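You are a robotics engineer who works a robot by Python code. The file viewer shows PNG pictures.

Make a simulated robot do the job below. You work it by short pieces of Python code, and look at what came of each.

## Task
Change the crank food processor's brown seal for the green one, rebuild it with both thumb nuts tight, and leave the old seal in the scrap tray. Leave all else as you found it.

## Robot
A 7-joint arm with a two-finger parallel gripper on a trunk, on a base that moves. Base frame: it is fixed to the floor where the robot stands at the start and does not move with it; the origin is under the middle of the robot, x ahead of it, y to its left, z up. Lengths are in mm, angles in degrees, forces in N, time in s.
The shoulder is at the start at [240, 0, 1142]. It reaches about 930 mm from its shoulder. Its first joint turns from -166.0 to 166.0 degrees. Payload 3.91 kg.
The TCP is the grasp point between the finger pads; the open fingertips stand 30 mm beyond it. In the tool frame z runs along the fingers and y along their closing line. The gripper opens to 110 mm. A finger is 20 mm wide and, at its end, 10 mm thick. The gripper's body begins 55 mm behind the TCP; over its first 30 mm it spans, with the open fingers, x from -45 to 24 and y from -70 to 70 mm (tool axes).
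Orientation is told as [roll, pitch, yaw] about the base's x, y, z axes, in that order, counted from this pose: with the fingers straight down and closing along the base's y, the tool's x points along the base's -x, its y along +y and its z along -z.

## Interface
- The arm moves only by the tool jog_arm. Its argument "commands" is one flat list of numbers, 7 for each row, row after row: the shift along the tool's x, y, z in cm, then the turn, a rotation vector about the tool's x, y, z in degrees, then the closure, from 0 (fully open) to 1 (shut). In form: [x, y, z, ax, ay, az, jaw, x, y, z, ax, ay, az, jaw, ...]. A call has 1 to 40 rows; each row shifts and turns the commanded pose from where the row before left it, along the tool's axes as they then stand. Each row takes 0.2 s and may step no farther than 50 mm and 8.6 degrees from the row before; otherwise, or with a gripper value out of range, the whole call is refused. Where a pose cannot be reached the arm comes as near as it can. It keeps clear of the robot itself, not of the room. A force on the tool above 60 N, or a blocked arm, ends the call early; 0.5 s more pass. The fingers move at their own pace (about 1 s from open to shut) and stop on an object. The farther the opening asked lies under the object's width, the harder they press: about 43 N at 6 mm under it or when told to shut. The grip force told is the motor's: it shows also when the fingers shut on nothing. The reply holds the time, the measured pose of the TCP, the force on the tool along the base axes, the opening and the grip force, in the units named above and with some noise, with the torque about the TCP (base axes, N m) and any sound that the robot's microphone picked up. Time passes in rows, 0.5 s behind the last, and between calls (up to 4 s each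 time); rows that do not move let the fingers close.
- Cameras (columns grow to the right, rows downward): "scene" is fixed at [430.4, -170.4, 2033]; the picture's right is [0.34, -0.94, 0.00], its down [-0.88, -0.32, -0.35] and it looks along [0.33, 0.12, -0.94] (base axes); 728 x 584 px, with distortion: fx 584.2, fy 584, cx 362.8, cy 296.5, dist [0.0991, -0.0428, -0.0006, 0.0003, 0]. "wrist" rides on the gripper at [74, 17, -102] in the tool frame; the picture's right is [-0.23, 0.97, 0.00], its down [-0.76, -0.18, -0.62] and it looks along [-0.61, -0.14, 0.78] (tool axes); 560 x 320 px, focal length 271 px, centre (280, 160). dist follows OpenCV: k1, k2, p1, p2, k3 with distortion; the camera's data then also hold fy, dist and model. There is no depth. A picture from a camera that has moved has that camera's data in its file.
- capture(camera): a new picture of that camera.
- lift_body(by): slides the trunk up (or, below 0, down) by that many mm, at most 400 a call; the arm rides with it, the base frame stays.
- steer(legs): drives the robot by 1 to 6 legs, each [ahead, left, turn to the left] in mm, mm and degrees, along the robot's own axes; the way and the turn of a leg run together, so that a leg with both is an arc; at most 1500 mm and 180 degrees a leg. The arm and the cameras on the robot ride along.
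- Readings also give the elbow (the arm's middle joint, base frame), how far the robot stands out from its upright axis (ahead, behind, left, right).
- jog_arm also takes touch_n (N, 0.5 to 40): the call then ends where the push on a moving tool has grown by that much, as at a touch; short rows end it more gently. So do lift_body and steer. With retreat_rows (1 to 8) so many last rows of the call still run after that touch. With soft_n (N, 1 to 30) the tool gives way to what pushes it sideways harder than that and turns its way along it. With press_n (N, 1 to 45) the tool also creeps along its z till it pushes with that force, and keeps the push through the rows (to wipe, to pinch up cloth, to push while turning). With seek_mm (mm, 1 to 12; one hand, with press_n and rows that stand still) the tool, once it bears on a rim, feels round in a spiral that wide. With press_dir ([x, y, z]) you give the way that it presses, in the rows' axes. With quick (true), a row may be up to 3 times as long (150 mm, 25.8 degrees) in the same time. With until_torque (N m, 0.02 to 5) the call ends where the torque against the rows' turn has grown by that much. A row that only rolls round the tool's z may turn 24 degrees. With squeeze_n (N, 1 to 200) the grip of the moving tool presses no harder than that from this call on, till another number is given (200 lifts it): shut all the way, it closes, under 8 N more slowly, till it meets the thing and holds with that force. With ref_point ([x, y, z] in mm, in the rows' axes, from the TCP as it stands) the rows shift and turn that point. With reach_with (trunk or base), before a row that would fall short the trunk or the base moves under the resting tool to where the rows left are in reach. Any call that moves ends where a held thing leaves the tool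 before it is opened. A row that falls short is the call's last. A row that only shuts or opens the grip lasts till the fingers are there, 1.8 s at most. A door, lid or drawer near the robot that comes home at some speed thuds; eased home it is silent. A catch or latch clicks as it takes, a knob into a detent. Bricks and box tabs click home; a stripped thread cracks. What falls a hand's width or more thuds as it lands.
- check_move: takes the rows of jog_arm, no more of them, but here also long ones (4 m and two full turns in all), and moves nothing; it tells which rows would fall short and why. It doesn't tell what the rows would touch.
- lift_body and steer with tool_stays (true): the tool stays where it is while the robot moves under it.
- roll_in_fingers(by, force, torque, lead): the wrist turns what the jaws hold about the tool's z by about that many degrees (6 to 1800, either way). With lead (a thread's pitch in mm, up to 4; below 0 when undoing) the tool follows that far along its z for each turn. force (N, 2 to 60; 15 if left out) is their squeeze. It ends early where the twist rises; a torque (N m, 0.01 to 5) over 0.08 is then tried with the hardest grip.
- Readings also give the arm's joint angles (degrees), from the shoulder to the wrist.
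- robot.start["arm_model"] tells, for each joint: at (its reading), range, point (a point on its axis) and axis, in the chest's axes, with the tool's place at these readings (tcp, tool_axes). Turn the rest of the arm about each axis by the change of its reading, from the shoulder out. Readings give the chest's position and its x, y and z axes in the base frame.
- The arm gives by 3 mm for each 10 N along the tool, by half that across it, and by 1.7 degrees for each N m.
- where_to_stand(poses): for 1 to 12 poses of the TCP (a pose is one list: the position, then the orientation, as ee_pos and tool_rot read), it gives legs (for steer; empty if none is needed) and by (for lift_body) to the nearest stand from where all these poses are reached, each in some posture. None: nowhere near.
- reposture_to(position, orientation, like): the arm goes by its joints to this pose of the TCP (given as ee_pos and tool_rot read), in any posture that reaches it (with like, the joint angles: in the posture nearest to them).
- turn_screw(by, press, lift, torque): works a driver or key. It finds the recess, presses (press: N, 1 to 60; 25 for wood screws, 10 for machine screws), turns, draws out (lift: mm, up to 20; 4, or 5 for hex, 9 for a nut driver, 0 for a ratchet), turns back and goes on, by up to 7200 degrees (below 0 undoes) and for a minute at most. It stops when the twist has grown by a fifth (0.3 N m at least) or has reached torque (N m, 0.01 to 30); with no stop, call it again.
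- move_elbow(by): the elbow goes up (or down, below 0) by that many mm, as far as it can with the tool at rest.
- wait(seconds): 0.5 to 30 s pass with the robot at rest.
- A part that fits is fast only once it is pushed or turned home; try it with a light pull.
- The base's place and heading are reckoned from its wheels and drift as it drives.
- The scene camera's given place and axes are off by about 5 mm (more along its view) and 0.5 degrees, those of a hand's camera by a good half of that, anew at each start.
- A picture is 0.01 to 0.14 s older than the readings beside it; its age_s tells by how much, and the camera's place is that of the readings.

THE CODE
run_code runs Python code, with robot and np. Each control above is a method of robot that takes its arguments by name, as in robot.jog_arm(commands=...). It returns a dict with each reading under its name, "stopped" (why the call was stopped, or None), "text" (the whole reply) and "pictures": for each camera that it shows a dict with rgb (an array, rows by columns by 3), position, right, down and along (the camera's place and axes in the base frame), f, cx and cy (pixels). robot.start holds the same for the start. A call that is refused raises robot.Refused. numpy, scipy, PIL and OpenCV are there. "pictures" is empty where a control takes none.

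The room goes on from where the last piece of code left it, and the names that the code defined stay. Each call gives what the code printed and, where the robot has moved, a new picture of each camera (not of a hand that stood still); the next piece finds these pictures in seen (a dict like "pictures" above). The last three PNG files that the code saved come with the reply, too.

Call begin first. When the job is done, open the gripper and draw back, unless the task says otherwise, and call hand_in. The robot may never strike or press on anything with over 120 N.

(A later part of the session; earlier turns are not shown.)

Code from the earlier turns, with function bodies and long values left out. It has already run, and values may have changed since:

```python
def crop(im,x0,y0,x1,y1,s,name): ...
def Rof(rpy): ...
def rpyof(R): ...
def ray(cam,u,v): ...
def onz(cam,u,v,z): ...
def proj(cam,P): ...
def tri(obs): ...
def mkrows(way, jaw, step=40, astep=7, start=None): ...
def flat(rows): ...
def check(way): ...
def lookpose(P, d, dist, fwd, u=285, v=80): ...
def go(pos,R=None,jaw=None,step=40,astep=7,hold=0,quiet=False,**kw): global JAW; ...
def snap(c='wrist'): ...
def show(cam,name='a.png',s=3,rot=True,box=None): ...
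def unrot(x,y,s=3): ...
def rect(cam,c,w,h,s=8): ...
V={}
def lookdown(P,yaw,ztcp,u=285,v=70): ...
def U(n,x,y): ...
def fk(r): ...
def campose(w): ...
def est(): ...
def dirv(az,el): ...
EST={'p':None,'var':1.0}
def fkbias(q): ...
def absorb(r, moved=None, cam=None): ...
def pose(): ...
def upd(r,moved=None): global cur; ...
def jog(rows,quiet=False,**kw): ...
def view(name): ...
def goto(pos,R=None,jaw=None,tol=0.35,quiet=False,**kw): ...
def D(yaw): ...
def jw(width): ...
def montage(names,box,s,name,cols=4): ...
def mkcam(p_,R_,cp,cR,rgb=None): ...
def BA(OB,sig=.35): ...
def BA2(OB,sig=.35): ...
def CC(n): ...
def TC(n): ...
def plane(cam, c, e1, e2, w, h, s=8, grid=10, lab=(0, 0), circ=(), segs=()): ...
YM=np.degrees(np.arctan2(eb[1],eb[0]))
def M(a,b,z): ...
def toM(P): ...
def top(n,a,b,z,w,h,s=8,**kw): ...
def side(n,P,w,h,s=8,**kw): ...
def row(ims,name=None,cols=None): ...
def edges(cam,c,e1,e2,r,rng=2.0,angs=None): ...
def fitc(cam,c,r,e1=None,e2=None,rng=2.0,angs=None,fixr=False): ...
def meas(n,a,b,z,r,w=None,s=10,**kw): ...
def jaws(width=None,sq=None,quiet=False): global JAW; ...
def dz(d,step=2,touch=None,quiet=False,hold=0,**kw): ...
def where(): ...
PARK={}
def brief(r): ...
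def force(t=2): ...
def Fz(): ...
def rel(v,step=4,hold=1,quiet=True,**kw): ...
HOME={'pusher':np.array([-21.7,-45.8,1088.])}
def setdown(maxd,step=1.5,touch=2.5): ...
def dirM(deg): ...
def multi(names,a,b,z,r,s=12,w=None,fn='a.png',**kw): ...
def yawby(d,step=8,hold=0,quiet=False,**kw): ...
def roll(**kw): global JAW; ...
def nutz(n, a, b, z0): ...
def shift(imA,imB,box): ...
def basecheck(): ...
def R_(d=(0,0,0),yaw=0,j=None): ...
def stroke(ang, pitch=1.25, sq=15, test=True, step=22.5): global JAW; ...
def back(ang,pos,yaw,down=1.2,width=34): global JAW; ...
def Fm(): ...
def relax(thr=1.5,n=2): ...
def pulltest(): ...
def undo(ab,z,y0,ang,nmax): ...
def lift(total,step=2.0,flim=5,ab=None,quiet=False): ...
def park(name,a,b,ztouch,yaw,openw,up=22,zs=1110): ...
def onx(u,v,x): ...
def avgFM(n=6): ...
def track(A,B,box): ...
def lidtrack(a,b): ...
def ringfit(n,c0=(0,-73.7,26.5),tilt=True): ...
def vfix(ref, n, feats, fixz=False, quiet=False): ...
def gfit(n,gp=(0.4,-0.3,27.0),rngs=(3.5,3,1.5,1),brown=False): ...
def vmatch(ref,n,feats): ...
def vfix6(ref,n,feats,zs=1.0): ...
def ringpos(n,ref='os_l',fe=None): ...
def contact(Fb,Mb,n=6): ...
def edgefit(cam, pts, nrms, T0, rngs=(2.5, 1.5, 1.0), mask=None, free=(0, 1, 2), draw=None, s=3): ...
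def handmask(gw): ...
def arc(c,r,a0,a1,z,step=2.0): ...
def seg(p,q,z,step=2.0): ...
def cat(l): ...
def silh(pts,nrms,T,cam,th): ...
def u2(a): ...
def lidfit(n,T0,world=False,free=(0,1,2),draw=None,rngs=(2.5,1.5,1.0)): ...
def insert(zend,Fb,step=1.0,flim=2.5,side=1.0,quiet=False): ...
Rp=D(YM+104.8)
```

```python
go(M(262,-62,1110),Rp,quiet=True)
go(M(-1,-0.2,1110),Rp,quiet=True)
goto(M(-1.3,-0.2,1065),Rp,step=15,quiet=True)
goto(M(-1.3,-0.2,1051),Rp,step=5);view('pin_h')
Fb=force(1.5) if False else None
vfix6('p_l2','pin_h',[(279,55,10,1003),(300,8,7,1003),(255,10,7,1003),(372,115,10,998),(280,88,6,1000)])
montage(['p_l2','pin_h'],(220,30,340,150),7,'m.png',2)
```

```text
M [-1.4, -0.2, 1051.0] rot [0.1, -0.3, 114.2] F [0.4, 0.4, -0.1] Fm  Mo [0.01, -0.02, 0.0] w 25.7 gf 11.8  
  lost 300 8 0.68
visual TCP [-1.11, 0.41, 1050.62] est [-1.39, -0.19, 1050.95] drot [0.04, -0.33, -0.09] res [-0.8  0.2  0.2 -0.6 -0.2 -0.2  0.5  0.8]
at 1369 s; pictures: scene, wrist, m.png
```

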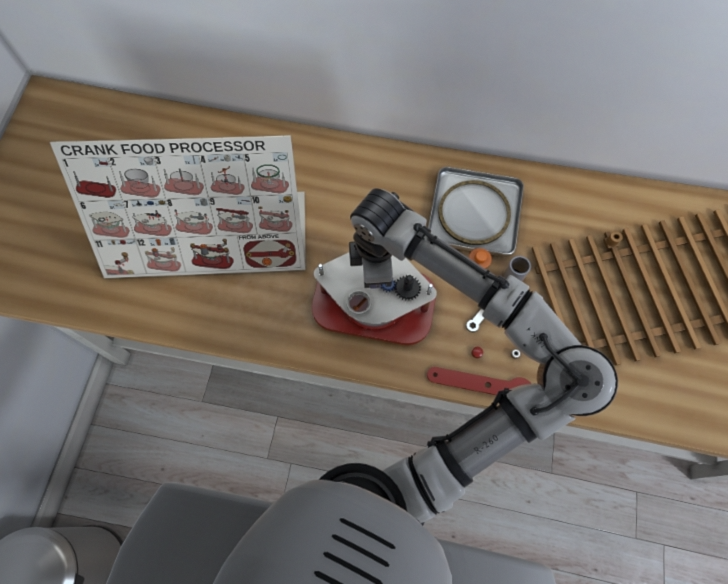

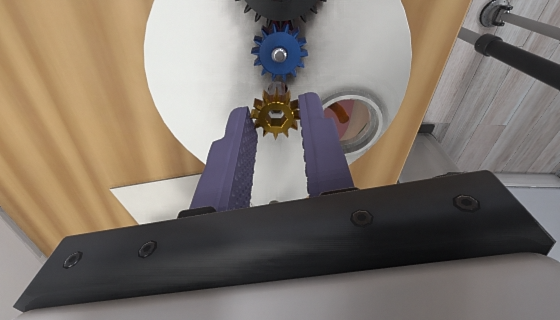

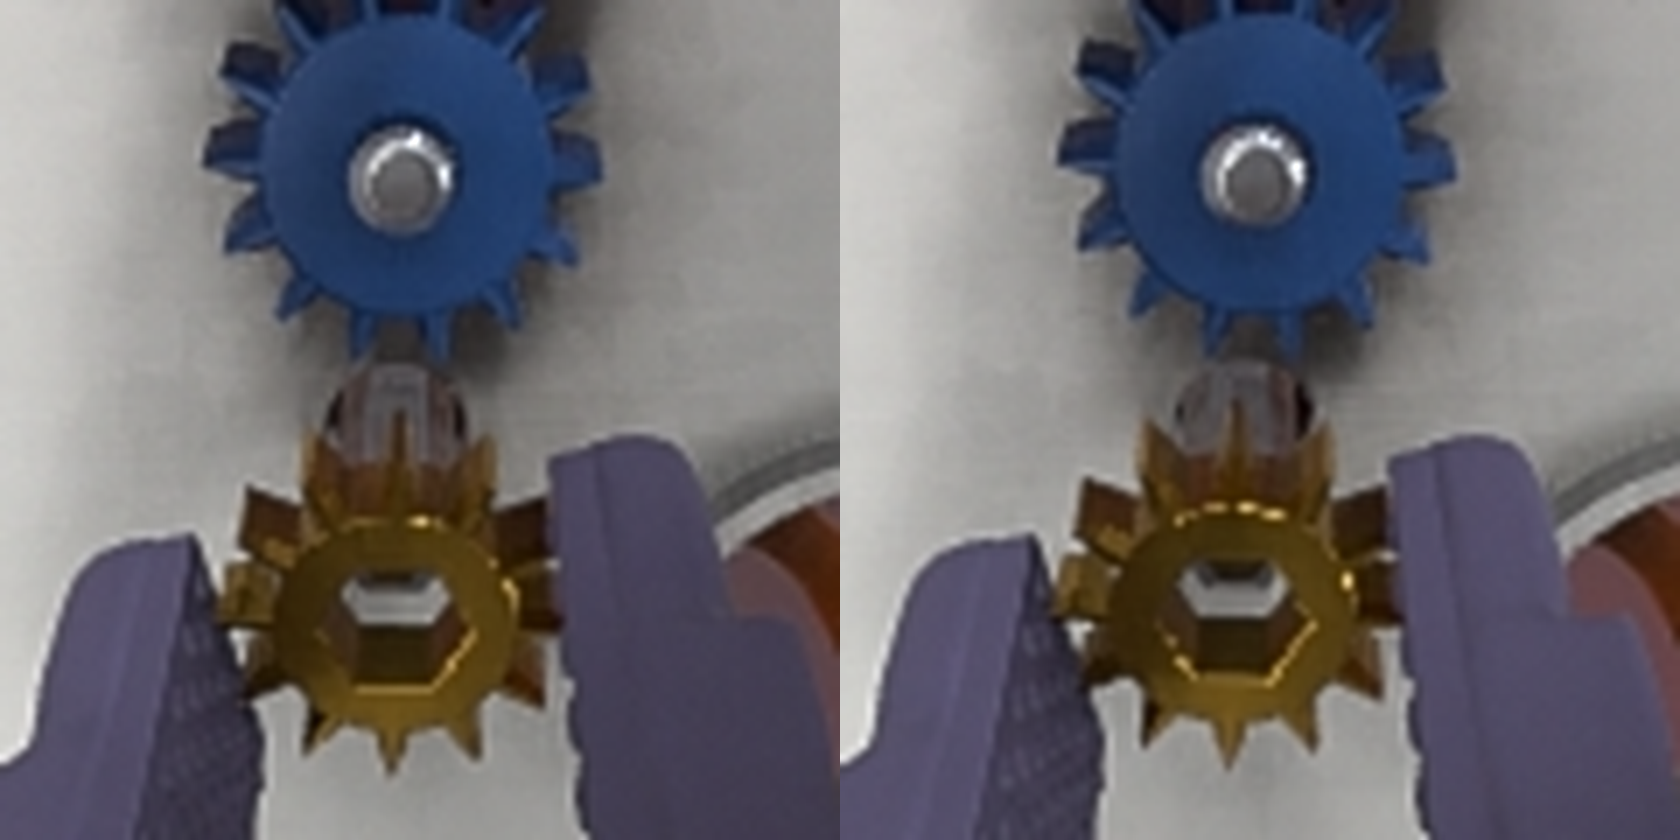

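```python
rel((-0.2,-0.4,-2),hold=2)
Fb,Mb=avgFM(3)
ok=insert(1034,Fb,step=1.5,flim=2.5);view('pin_i');print(ok)
if ok: ok=insert(1024.8,Fb,step=1.0,flim=2.0);view('pin_j')
montage(['p_l','pin_i','p_g','pin_j'] if 'pin_j' in V else ['p_l','pin_i'],(220,30,340,150),4,'m.png',4)
```

```text
[-1.4, -1.0, 1047.4] [0.1, -0.3, 114.2] dF [-0.0, -0.1, -0.3] M [0.03, -0.02, 0.01]  
   [-1.5, -1.2, 1046.3] [0.1, -0.3, 114.2] dF [-0.2, -0.1, 0.0] M [-0.03, -0.02, 0.0]  
   [-1.4, -1.3, 1044.8] [0.1, -0.3, 114.2] dF [-0.2, 0.4, -0.2] M [-0.02, 0.0, 0.01]  
   [-1.4, -1.7, 1043.3] [0.1, -0.3, 114.2] dF [0.3, -0.2, 0.3] M [-0.01, -0.01, 0.01]  
   [-1.3, -1.9, 1041.9] [0.1, -0.3, 114.2] dF [-0.0, -0.2, -0.2] M [-0.04, -0.04, 0.01]  
   [-1.3, -1.9, 1040.3] [0.1, -0.3, 114.2] dF [-0.1, -0.2, -0.2] M [0.01, 0.01, 0.01]  
   [-1.6, -1.9, 1039.0] [0.1, -0.3, 114.2] dF [0.3, 0.0, -0.1] M [-0.01, 0.02, 0.03]  
   [-1.8, -2.0, 1037.2] [0.1, -0.3, 114.2] dF [-0.1, 0.1, -0.2] M [-0.02, 0.01, -0.01]  
   [-1.9, -2.1, 1035.7] [0.1, -0.3, 114.2] dF [0.0, 0.1, -0.1] M [-0.01, -0.03, -0.01]  
   [-2.0, -2.0, 1034.1] [0.1, -0.3, 114.2] dF [0.2, -0.0, -0.2] M [-0.01, 0.02, 0.0]  
   [-2.1, -1.9, 1032.6] [0.1, -0.3, 114.2] dF [-0.2, -0.0, 0.2] M [-0.01, 0.02, -0.04]  
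True
   [-2.0, -1.9, 1031.7] [0.1, -0.3, 114.2] dF [0.0, -0.0, 0.0] M [-0.01, 0.0, 0.01]  
   [-2.0, -2.2, 1030.5] [0.1, -0.3, 114.2] dF [-0.2, -0.1, -0.1] M [0.01, 0.03, -0.03]  
   [-2.0, -2.0, 1029.5] [0.1, -0.3, 114.2] dF [0.0, -0.0, -0.0] M [-0.02, -0.01, -0.02]  
   [-1.8, -1.9, 1028.4] [0.1, -0.3, 114.2] dF [0.2, 0.2, -0.2] M [0.03, 0.03, 0.0]  
   [-1.6, -1.8, 1027.3] [0.1, -0.3, 114.2] dF [0.2, -0.3, 0.2] M [-0.01, 0.0, 0.01]  
   [-1.7, -1.7, 1026.4] [0.1, -0.3, 114.2] dF [0.1, -0.0, -0.2] M [-0.02, 0.0, 0.0]  
   [-1.7, -1.8, 1025.6] [0.1, -0.2, 114.2] dF [0.1, 0.3, 1.1] M [-0.01, 0.03, 0.02]  
   [-1.7, -1.8, 1025.1] [0.0, -0.2, 114.2] dF [0.3, -0.1, 2.7] M [-0.02, -0.01, -0.03]
at 1392 s; pictures: scene, wrist, m.png
```

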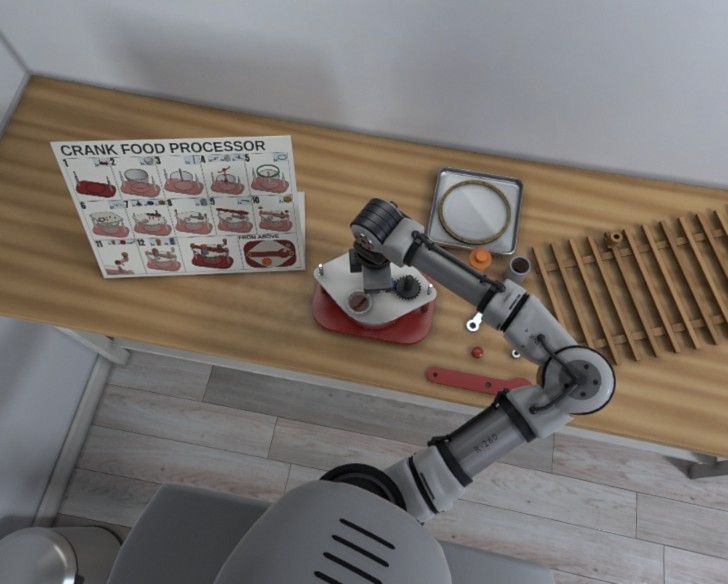

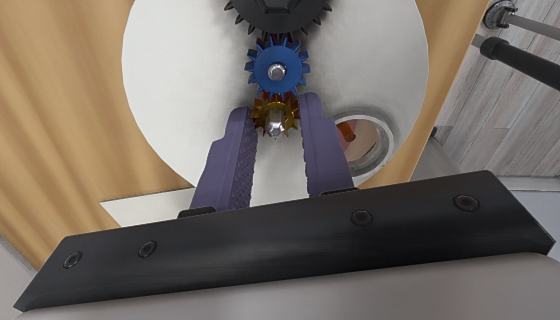

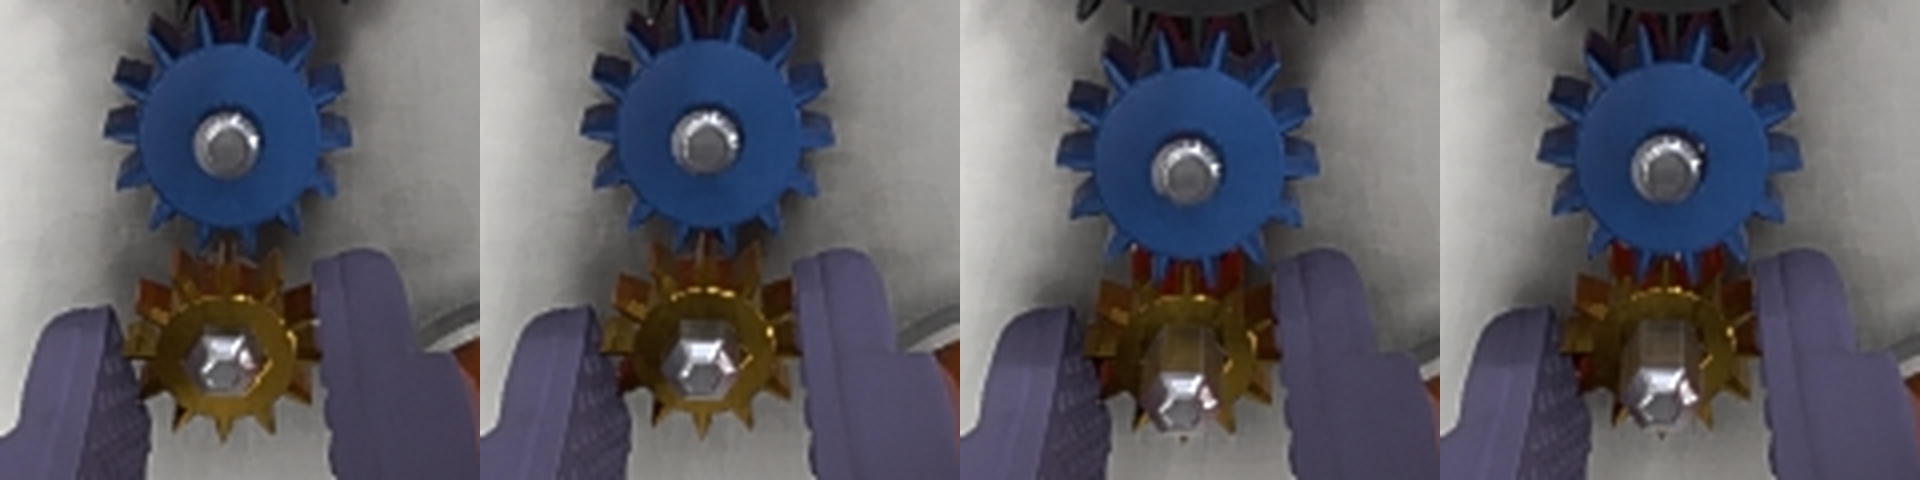

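```python
dz(0.5,hold=1,quiet=True)
jaws(31.5)
dz(26,step=4,hold=2);view('pin_done')
montage(['p0','pin_done'],(220,30,340,150),5,'m.png',2)
for n in ['sR0','sR_g','sR_l','sL0','sL_g','sL_l']+[k for k in V if k.startswith('pk_')]:
    print(n,np.round(toM(V[n]['p']),1),V[n]['rot'],V[n]['gw'],V[n]['q'])
go(M(0,0,1110),Rp,quiet=True)
go(M(150,-20,1110),D(YM+50),quiet=True)
go(M(300.5,-24,1110),D(YM),quiet=True)
goto(M(300.5,-24,945),D(YM),jaw=jw(28));view('spR_a')
row([top('spR_a',300,-35,893,70,90,10,grid=5),top('pin_a',300,-35,893,70,90,10,grid=5)],'m2.png')
```

```text
M [-1.7, -1.7, 1025.6] rot [0.0, -0.2, 114.2] F [-0.7, 0.2, 0.2] Fm [0.12, 0.17, 1.06] Mo [-0.04, 0.03, -0.01] w 31.6 gf 0.1  
M [-1.0, -0.8, 1051.4] rot [0.0, -0.2, 114.2] F [-0.1, -0.6, 0.2] Fm [0.34, 0.35, -0.05] Mo [0.0, -0.03, -0.01] w 31.6 gf 0.0  
sR0 [ 104.9   -0.1 1062.1] [ 0.5  0.2 98.8] 30.0 [66.5, 100.2, -77.1, 116.1, 105.1, -97.2, -38.3]
sR_g [ 104.7   -0.5 1026. ] [-0.1  0.  99.4] 15.5 [67.0, 97.8, -80.9, 118.1, 101.1, -94.2, -38.3]
sR_l [ 105.6   -0.8 1067.7] [-0.1  0.  99.4] 15.5 [66.9, 100.9, -76.4, 116.0, 105.7, -97.1, -39.0]
sL0 [-104.7   -0.4 1062. ] [ 0.1  0.2 98.9] 30.5 [37.4, 105.9, -81.4, 111.3, 108.0, -92.2, -14.6]
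sL_g [-105.    -0.4 1026.6] [-0.2  0.1 99.4] 15.3 [37.5, 103.2, -84.9, 113.5, 103.8, -89.3, -14.0]
sL_l [-105.3   -1.4 1067.9] [-0.3  0.1 99.4] 15.3 [37.6, 106.1, -80.7, 111.4, 108.1, -92.5, -14.9]
pk_pusher [ 200.2  114.6 1010.1] [ 0.  -0.2  9.3] 40.7 [60.6, 94.2, -83.7, 90.1, 94.2, -96.1, 29.7]
pk_tube [279.7 114.7 991.4] [0.  0.3 9.1] 50.9 [64.6, 92.9, -85.6, 83.4, 92.5, -95.0, 18.7]
pk_cap [226.  -67.9 950.8] [  0.1   0.1 -21.1] 36.1 [89.1, 89.6, -89.5, 125.4, 90.1, -90.6, 66.2]
pk_crank [222.    9.5 940.1] [  0.1   0.1 -19.7] 30.0 [77.5, 93.0, -91.4, 111.8, 92.3, -87.6, 62.7]
pk_nutL [301.1  54.3 934.4] [-0.1 -0.2  9.6] 38.4 [74.8, 98.5, -98.5, 95.7, 97.6, -80.6, 19.0]
pk_nutR [300.7  11.5 934.9] [0.  0.  9.2] 38.5 [81.5, 97.2, -96.6, 104.0, 95.5, -81.9, 21.4]
pk_bridge [ 257.3 -129.7  935.2] [-0.2  0.  99.2] 44.0 [101.4, 91.3, -91.4, 132.2, 90.0, -88.0, -59.6]
pk_spR [300.6 -24.5 935.3] [-0.1  0.2  9.3] 28.3 [87.0, 97.0, -95.0, 110.5, 94.9, -83.1, 22.5]
pk_spL [300.6 -55.2 936. ] [ 0.3 -0.1  8.9] 28.2 [92.1, 95.4, -94.4, 115.9, 93.2, -83.6, 23.3]
pk_pin [261.9 -61.8 935.2] [ -0.3   0.1 113.9] 33.7 [91.1, 91.0, -92.5, 121.2, 89.4, -87.0, -75.0]
pk_lid [ 24.9 212.9 945.1] [ -0.2   0.1 154.4] 55.4 [32.2, 90.0, -87.9, 69.5, 89.3, -91.8, -108.1]
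M [300.4, -24.3, 945.1] rot [-0.1, -0.1, 8.9] F [0.0, 0.5, 0.1] Fm  Mo [-0.02, 0.03, -0.02] w 27.8 gf 0.0
at 1404 s; pictures: scene, wrist, m.png, m2.png
```

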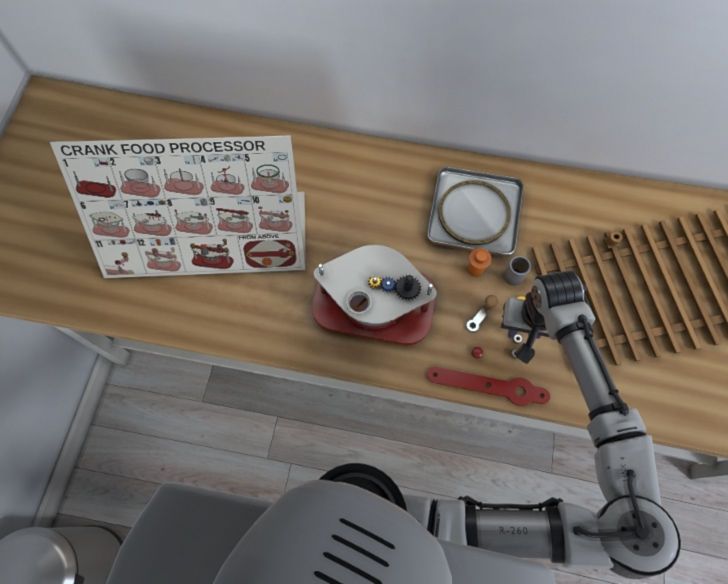

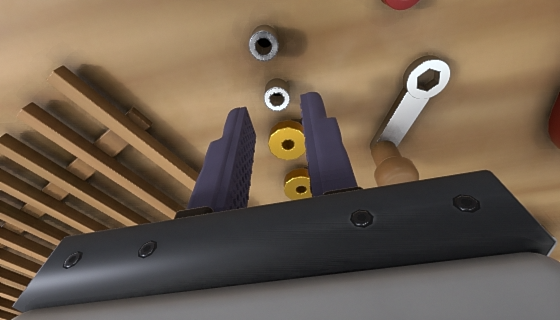

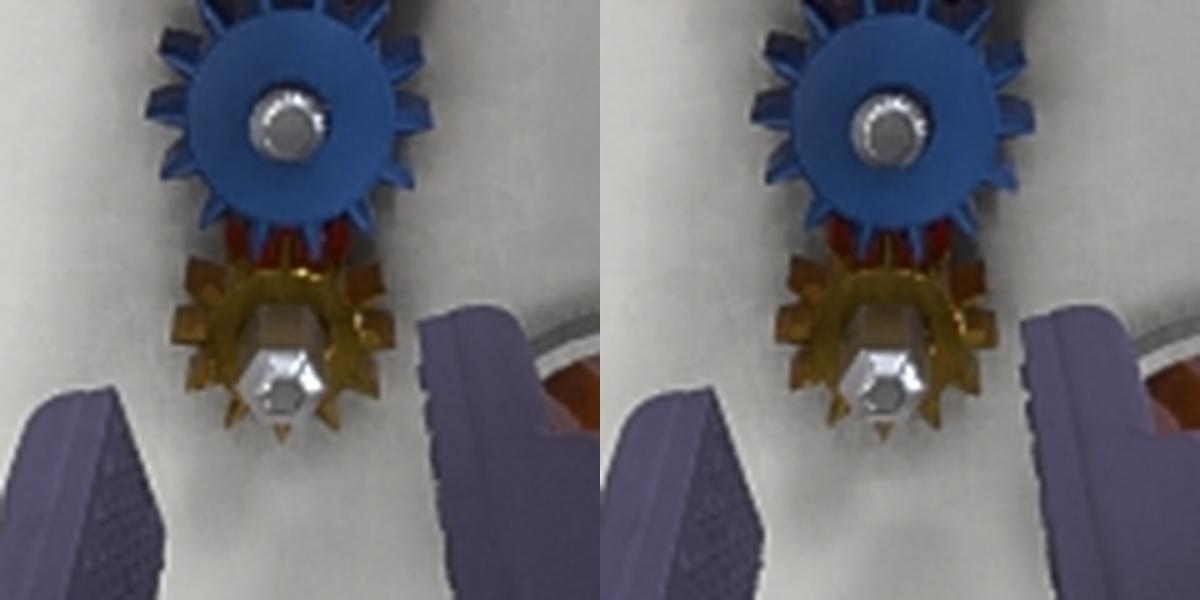

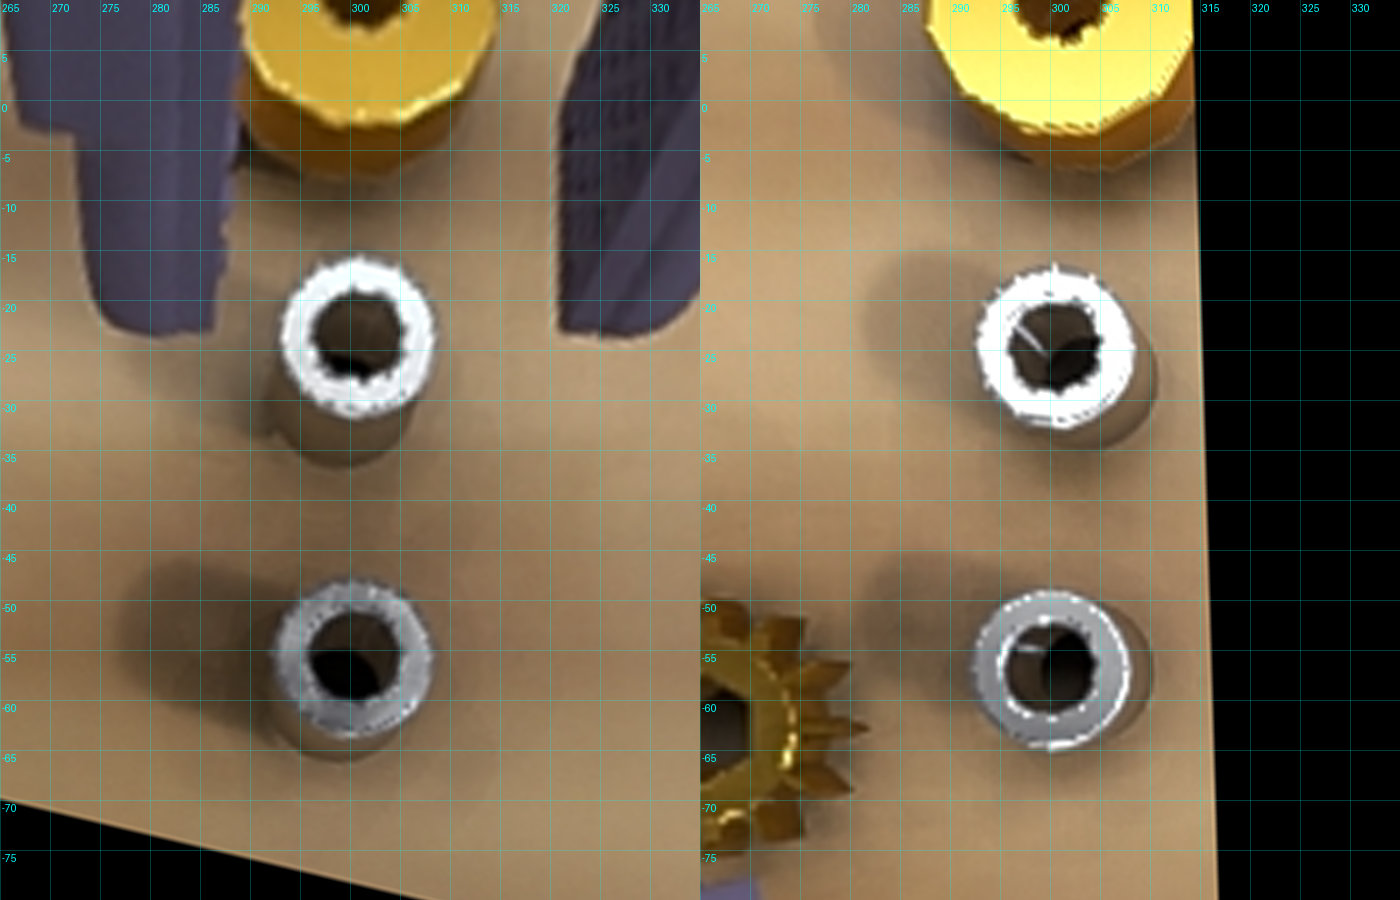

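```python
goto(M(300.6,-23.9,920),D(YM),step=8,quiet=True)
goto(M(300.6,-23.9,912.8),D(YM),step=3)
jaws(sq=15)
dz(20,step=4,hold=2);view('spR_l')
go(M(300,-24,1110),D(YM),quiet=True)
go(M(200,-10,1110),D(YM+45),quiet=True)
go(M(105,-0.3,1110),D(YM+90),quiet=True)
goto(M(105,-0.3,1080),D(YM+90),step=15,quiet=True)
goto(M(105,-0.3,1067.7),D(YM+90),step=5);view('spR_h')
montage(['sR_g','sR_l','spR_l','spR_h'],(230,40,330,170),4,'m.png',4)
```

```text
M [300.8, -23.9, 912.8] rot [0.3, -0.4, 9.0] F [0.0, -0.4, 0.0] Fm  Mo [0.02, -0.02, -0.01] w 27.8 gf 0.0  
M [300.9, -23.8, 912.8] rot [0.3, -0.4, 9.0] F [0.1, 0.0, 0.1] Fm [-0.01, -0.03, 0.01] Mo [-0.01, -0.01, -0.02] w 15.4 gf 12.5  
M [300.7, -24.1, 933.0] rot [0.2, -0.4, 9.0] F [-0.8, 0.0, -0.5] Fm [-0.06, 0.06, -0.12] Mo [-0.02, 0.01, 0.04] w 15.4 gf 12.3  
M [105.1, -0.5, 1067.6] rot [-0.1, 0.2, 99.2] F [0.3, -0.5, 0.1] Fm  Mo [-0.03, 0.0, 0.04] w 15.4 gf 12.1
at 1423 s; pictures: scene, wrist, m.png
```

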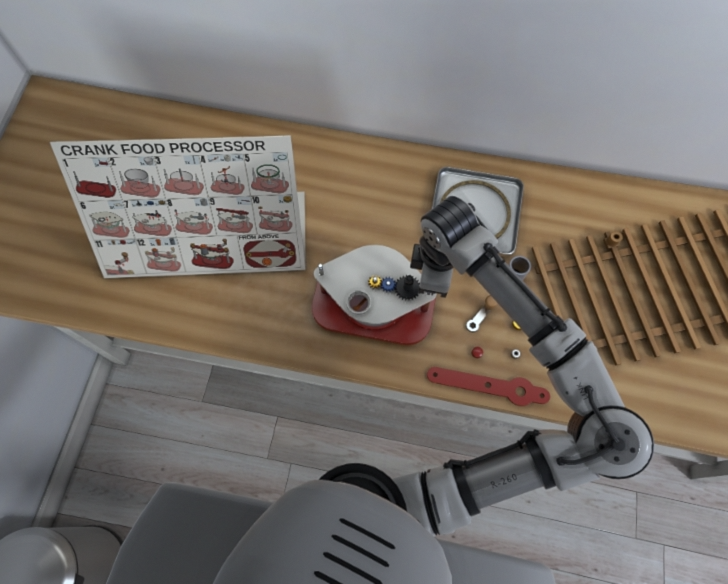

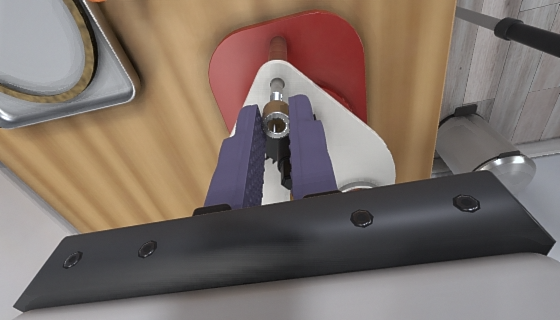

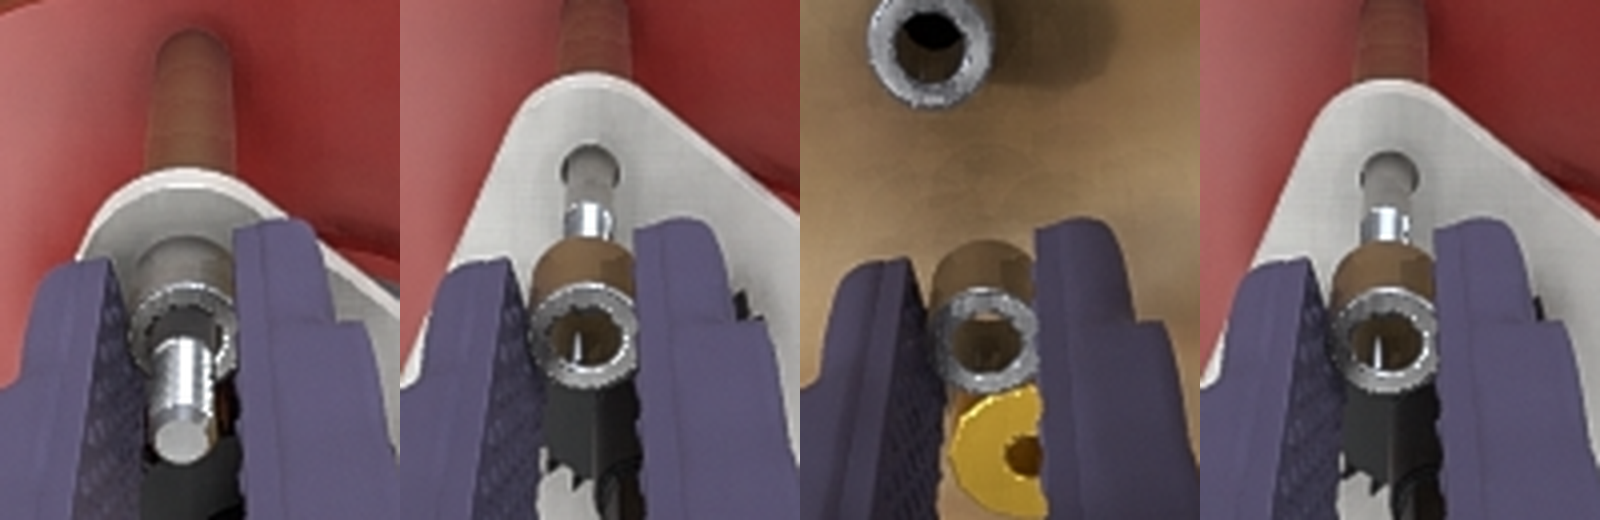

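```python
vfix6('sR_l','spR_h',[(278,72,9,993),(279,45,8,900),(350,25,10,892),(225,45,10,892),(385,160,10,993)])
rel((-0.3,0,-3),hold=2)
Fb,Mb=avgFM(2)
ok=insert(1054,Fb,step=1.5,flim=2.0);view('spR_i');print(ok)
if ok: ok=insert(1029,Fb,step=4,flim=2.0)
if ok: ok=insert(1024,Fb,step=1,flim=1.5)
view('spR_j')
montage(['sR_g','spR_i','spR_j'],(230,40,330,170),4,'m.png',4)
```

```text
visual TCP [106.3, -0.88, 1066.9] est [105.15, -0.45, 1067.61] drot [0.19, 0.21, 0.06] res [-0.1  0.  -0.  -0.1 -0.   0.2  0.1 -0.   0.1 -0.1]
   [104.8, -0.7, 1063.1] [-0.1, 0.2, 99.2] dF [-0.3, -0.0, -0.4] M [0.0, 0.01, 0.05]  
   [104.8, -0.8, 1061.7] [-0.1, 0.2, 99.2] dF [-0.0, -0.0, 0.0] M [-0.03, -0.02, 0.01]  
   [104.8, -0.8, 1060.5] [-0.1, 0.2, 99.2] dF [-0.0, 0.2, -0.0] M [0.0, -0.02, 0.0]  
   [104.9, -0.8, 1059.1] [-0.1, 0.2, 99.2] dF [-0.4, -0.3, -0.1] M [-0.01, -0.02, -0.03]  
   [104.8, -0.7, 1057.7] [-0.1, 0.2, 99.2] dF [-0.1, 0.1, -0.2] M [0.02, 0.0, -0.01]  
   [104.6, -0.9, 1056.0] [-0.1, 0.2, 99.2] dF [-0.2, 0.0, 0.2] M [0.0, 0.02, -0.02]  
   [104.4, -0.7, 1054.5] [-0.1, 0.2, 99.2] dF [-0.0, 0.2, 0.0] M [-0.03, -0.02, 0.0]  
   [104.1, -0.8, 1052.8] [-0.1, 0.2, 99.2] dF [0.3, 0.4, -0.3] M [0.01, -0.02, 0.01]  
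True
   [104.0, -0.8, 1048.7] [-0.1, 0.2, 99.2] dF [0.2, 0.1, -0.5] M [0.0, 0.01, -0.01]  
   [104.0, -0.8, 1044.6] [-0.1, 0.2, 99.2] dF [0.2, -0.0, -0.3] M [0.0, 0.02, 0.0]  
   [104.1, -0.7, 1040.4] [-0.1, 0.2, 99.2] dF [0.9, 0.8, -0.1] M [0.02, 0.02, 0.0]  
   [104.1, -0.6, 1036.4] [-0.1, 0.2, 99.2] dF [-0.1, 0.0, 0.1] M [0.02, 0.0, -0.01]  
   [103.9, -0.6, 1032.3] [-0.1, 0.2, 99.2] dF [0.4, -0.2, -0.1] M [-0.01, -0.04, -0.01]  
   [103.8, -0.5, 1028.2] [-0.1, 0.2, 99.2] dF [-0.0, 0.2, -0.0] M [-0.03, 0.02, -0.04]  
   [103.8, -0.6, 1027.3] [-0.1, 0.2, 99.2] dF [0.1, -0.2, -0.0] M [0.03, 0.01, 0.01]  
   [103.7, -0.6, 1026.4] [-0.1, 0.2, 99.2] dF [-0.2, -0.1, -0.1] M [0.01, -0.02, -0.02]  
   [103.9, -0.5, 1025.5] [-0.1, 0.2, 99.2] dF [0.2, 0.3, 0.1] M [0.01, 0.01, -0.02]  
   [104.0, -0.4, 1024.8] [-0.1, 0.2, 99.2] dF [0.7, 0.3, 2.0] M [0.0, -0.01, 0.01]
at 1445 s; pictures: scene, wrist, m.png
```

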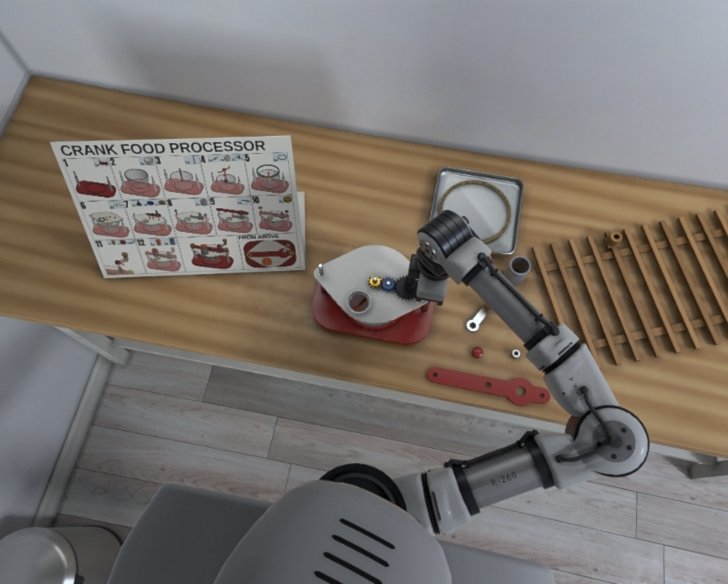

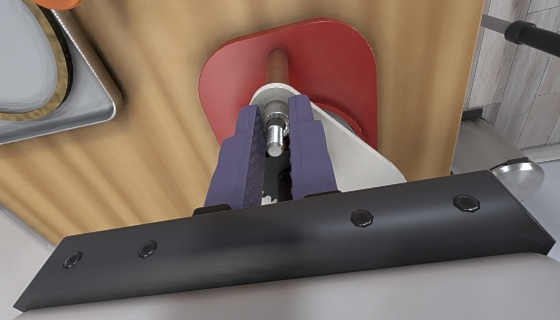

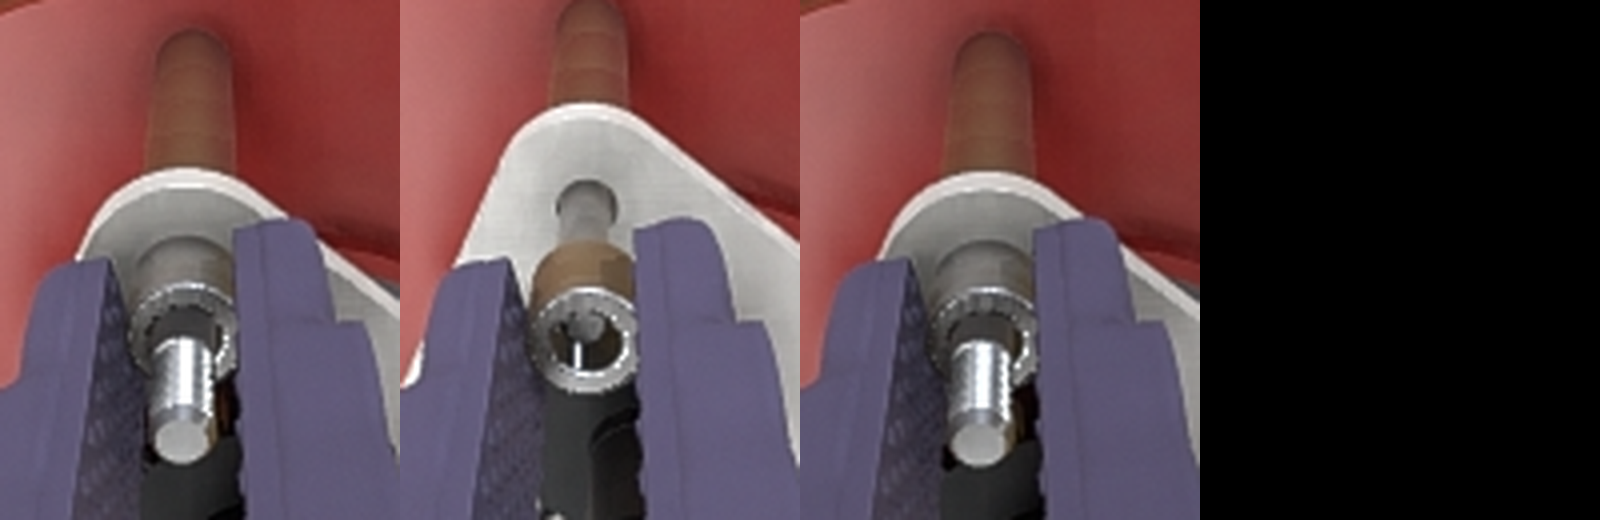

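```python
dz(0.5,hold=1,quiet=True)
jaws(28)
dz(40,step=8,hold=1);view('spR_done')
go(M(105,0,1110),D(YM+90),quiet=True)
go(M(200,-30,1110),D(YM+45),quiet=True)
go(M(300.3,-55.6,1110),D(YM),quiet=True)
goto(M(300.3,-55.6,936),D(YM),quiet=True);view('spL_a')
m,I=meas('spL_a',300.3,-55.8,893,8)
I.save('m2.png')
goto(M(300.3,-55.7,920),D(YM),step=8,quiet=True)
goto(M(300.3,-55.7,912.8),D(YM),step=3)
jaws(sq=15)
dz(20,step=4,hold=2);view('spL_l')
go(M(300,-55,1110),D(YM),quiet=True)
go(M(100,-30,1110),D(YM+45),quiet=True)
go(M(-105,-0.3,1110),D(YM+90),quiet=True)
goto(M(-105,-0.4,1080),D(YM+90),step=15,quiet=True)
goto(M(-105,-0.4,1067.9),D(YM+90),step=5);view('spL_h')
montage(['sL_g','sL_l','spL_l','spL_h'],(230,40,330,170),4,'m.png',4)
```

```text
M [104.5, -0.3, 1025.2] rot [-0.1, 0.2, 99.2] F [0.2, -0.6, 0.4] Fm [0.08, -0.15, 0.02] Mo [0.01, -0.03, -0.01] w 28.1 gf 0.1  
M [104.5, -0.3, 1065.2] rot [-0.1, 0.2, 99.2] F [-0.2, 0.2, 0.5] Fm  Mo [0.02, 0.0, 0.02] w 28.1 gf 0.1  
spL_a centre [300.13, -56.46, 893.0] r 7.58 res 0.11
M [300.3, -55.8, 912.8] rot [0.1, -0.1, 9.1] F [0.8, 0.8, -0.7] Fm  Mo [0.02, 0.01, -0.01] w 28.1 gf 0.1  
M [300.2, -55.9, 912.7] rot [0.0, -0.1, 9.3] F [0.5, -0.1, 0.3] Fm [0.14, 0.07, -0.06] Mo [-0.04, -0.01, -0.01] w 15.2 gf 12.0  
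M [300.5, -55.7, 932.8] rot [0.1, -0.1, 9.1] F [0.0, 0.4, 0.3] Fm [-0.21, -0.38, 0.37] Mo [0.01, -0.03, -0.02] w 15.2 gf 12.2  
M [-104.9, -0.6, 1068.1] rot [-0.1, -0.1, 99.1] F [-0.4, 0.0, -0.3] Fm  Mo [-0.01, 0.02, 0.0] w 15.2 gf 12.6
at 1472 s; pictures: scene, wrist, m2.png, m.png
```

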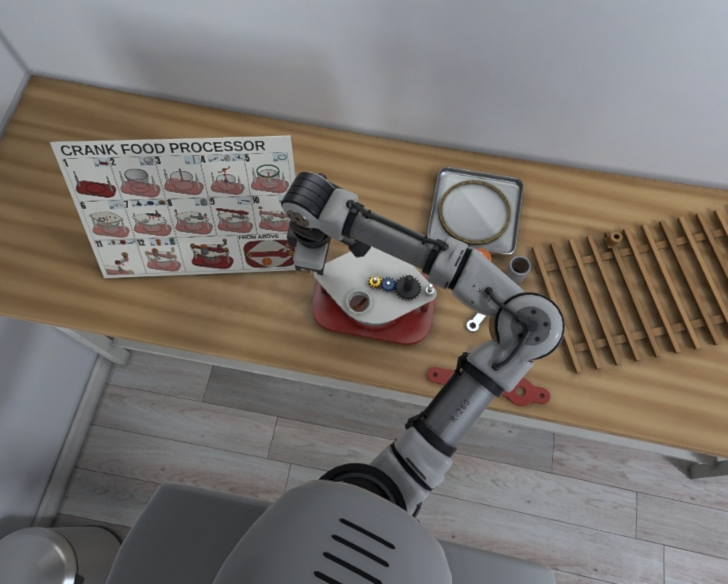

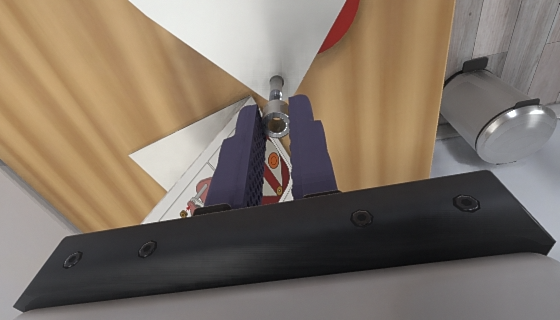

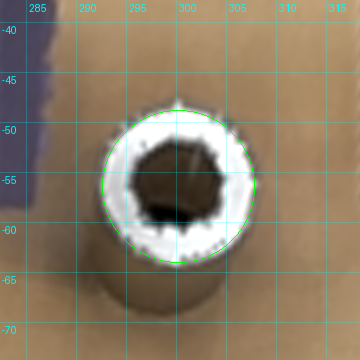

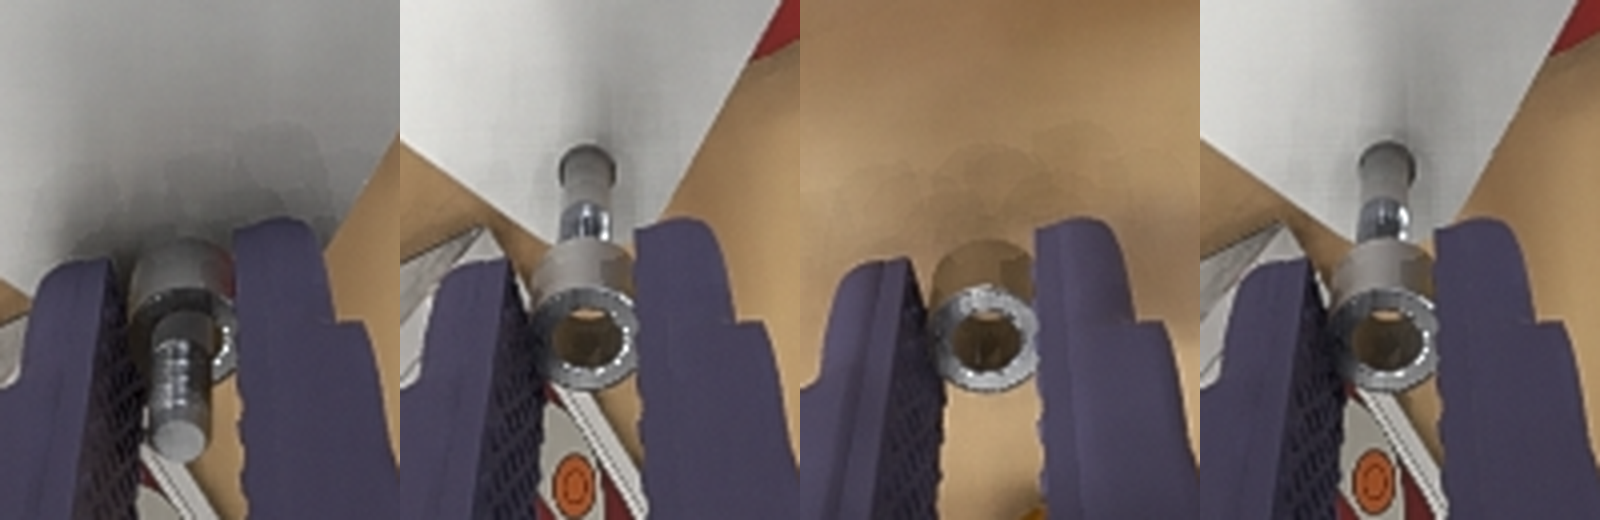

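```python
rel((0.4,0,-3),hold=2)
Fb,Mb=avgFM(2)
ok=insert(1054,Fb,step=1.5,flim=2.0);view('spL_i');print(ok)
if ok: ok=insert(1030,Fb,step=4,flim=2.0)
if ok: ok=insert(1023.5,Fb,step=1,flim=1.5)
view('spL_j')
montage(['sL_g','spL_i','spL_j'],(230,40,330,170),4,'m.png',3)
if EST['p'][2]<1027:
    dz(0.5,hold=1,quiet=True)
    jaws(28)
    dz(40,step=8,hold=1);view('spL_done')
for n in ['br_g','br_l','br_l2','br_l3','br_h','br0','br1','br2','br3']:
    if n in V: print(n,np.round(toM(V[n]['p']),1),V[n]['rot'],V[n]['gw'],V[n]['q'])
montage(['br_g','br_l','br_l2','br_l3','br_h','pk_bridge'],(0,0,560,320),1,'m2.png',3)
```

```text
[-104.6, -0.2, 1063.6] [0.0, -0.2, 99.1] dF [-0.1, -0.2, 0.1] M [0.01, 0.03, 0.0]  
   [-104.6, -0.2, 1062.4] [0.0, -0.2, 99.1] dF [-0.4, -0.3, 0.2] M [0.0, -0.05, -0.02]  
   [-104.5, -0.2, 1060.8] [0.0, -0.2, 99.1] dF [-0.1, -0.4, -0.0] M [0.01, -0.03, 0.01]  
   [-104.5, 0.0, 1059.4] [-0.2, -0.2, 99.1] dF [-1.0, 1.9, 0.6] M [0.04, -0.09, 0.0]  
   [-104.5, 0.1, 1057.7] [-0.1, -0.2, 99.2] dF [0.0, 0.2, -0.1] M [0.01, 0.03, -0.01]  
   [-104.3, -0.1, 1056.9] [-0.4, -0.2, 99.2] dF [-0.4, 2.1, 0.7] M [0.02, -0.1, -0.02]  
   [-104.5, -0.1, 1055.2] [-0.2, -0.3, 99.2] dF [0.1, 0.2, 0.0] M [0.0, -0.01, 0.0]  
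   [-104.4, 0.1, 1053.1] [-0.2, -0.3, 99.2] dF [-0.2, 0.2, 0.2] M [-0.04, 0.0, 0.02]  
True
   [-104.3, -0.0, 1048.9] [-0.2, -0.3, 99.2] dF [-0.5, 0.1, 0.2] M [-0.05, -0.03, 0.0]  
   [-104.3, 0.1, 1044.9] [-0.3, -0.3, 99.2] dF [-0.4, 0.5, 0.3] M [0.01, 0.02, -0.04]  
   [-104.2, 0.1, 1040.8] [-0.2, -0.3, 99.2] dF [-0.3, -0.1, -0.0] M [0.0, 0.03, 0.01]  
   [-104.8, -0.6, 1039.1] [-0.2, -0.2, 99.2] dF [-0.2, -0.5, 0.1] M [0.0, -0.02, 0.0]  
   [-104.9, -0.8, 1034.9] [-0.2, -0.3, 99.2] dF [-0.2, 0.2, 0.1] M [-0.02, 0.01, -0.02]  
   [-105.0, -0.9, 1030.6] [-0.2, -0.3, 99.2] dF [-0.4, 0.0, -0.2] M [-0.02, -0.02, 0.0]  
   [-104.9, -0.7, 1026.4] [-0.2, -0.3, 99.2] dF [-0.2, -0.3, 0.6] M [0.01, -0.02, 0.01]  
   [-104.7, -0.5, 1026.1] [-0.2, -0.2, 99.1] dF [-0.1, 0.2, 2.6] M [0.02, -0.01, 0.0]  
M [-105.0, -0.8, 1026.1] rot [-0.3, 0.1, 99.4] F [-0.6, 0.7, -0.1] Fm [0.08, 0.03, 0.51] Mo [-0.02, 0.02, -0.01] w 28.4 gf 0.0  
M [-105.5, -1.4, 1066.0] rot [-0.3, 0.1, 99.4] F [1.0, -0.5, -0.1] Fm  Mo [0.0, -0.01, 0.01] w 28.4 gf 0.1  
br_g [   3.7   -0.7 1035.8] [-0.1  0.  99.3] 31.1 [53.4, 98.3, -80.1, 118.1, 101.9, -94.8, -24.5]
br_l [   3.7   -0.7 1046.6] [ 0.   0.1 99.3] 31.1 [53.4, 100.1, -79.0, 117.4, 104.0, -95.1, -24.9]
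br_l2 [   4.1   -1.2 1066.5] [ 0.   0.1 99.3] 31.1 [53.3, 101.1, -76.8, 116.4, 105.8, -96.7, -25.1]
br_l3 [   4.4   -0.9 1086.5] [ 0.   0.1 99.3] 31.1 [53.1, 102.2, -74.6, 115.1, 107.7, -98.5, -25.5]
br_h [ 257.8 -129.6  928.2] [-0.2  0.  99.2] 31.1 [101.4, 91.3, -92.6, 132.1, 89.2, -87.0, -59.7]
br0 [  99.9   -0.  1084.8] [-0.3 -0.2 99.1] 60.4 [66.2, 102.2, -75.0, 115.0, 107.4, -97.6, -38.6]
br1 [   9.9    0.1 1085. ] [-0.3 -0.2 99.2] 60.4 [54.8, 104.9, -76.5, 115.3, 109.1, -95.1, -27.1]
br2 [-104.9    0.3 1074.7] [-0.1 -0.5 99.2] 60.4 [37.8, 106.3, -80.8, 111.1, 108.5, -92.0, -15.3]
br3 [  10.     0.2 1084.8] [ 0.1 -0.2  9.1] 60.4 [55.6, 108.6, -79.1, 115.4, 111.3, -91.2, 61.6]
at 1494 s; pictures: scene, wrist, m.png, m2.png
```

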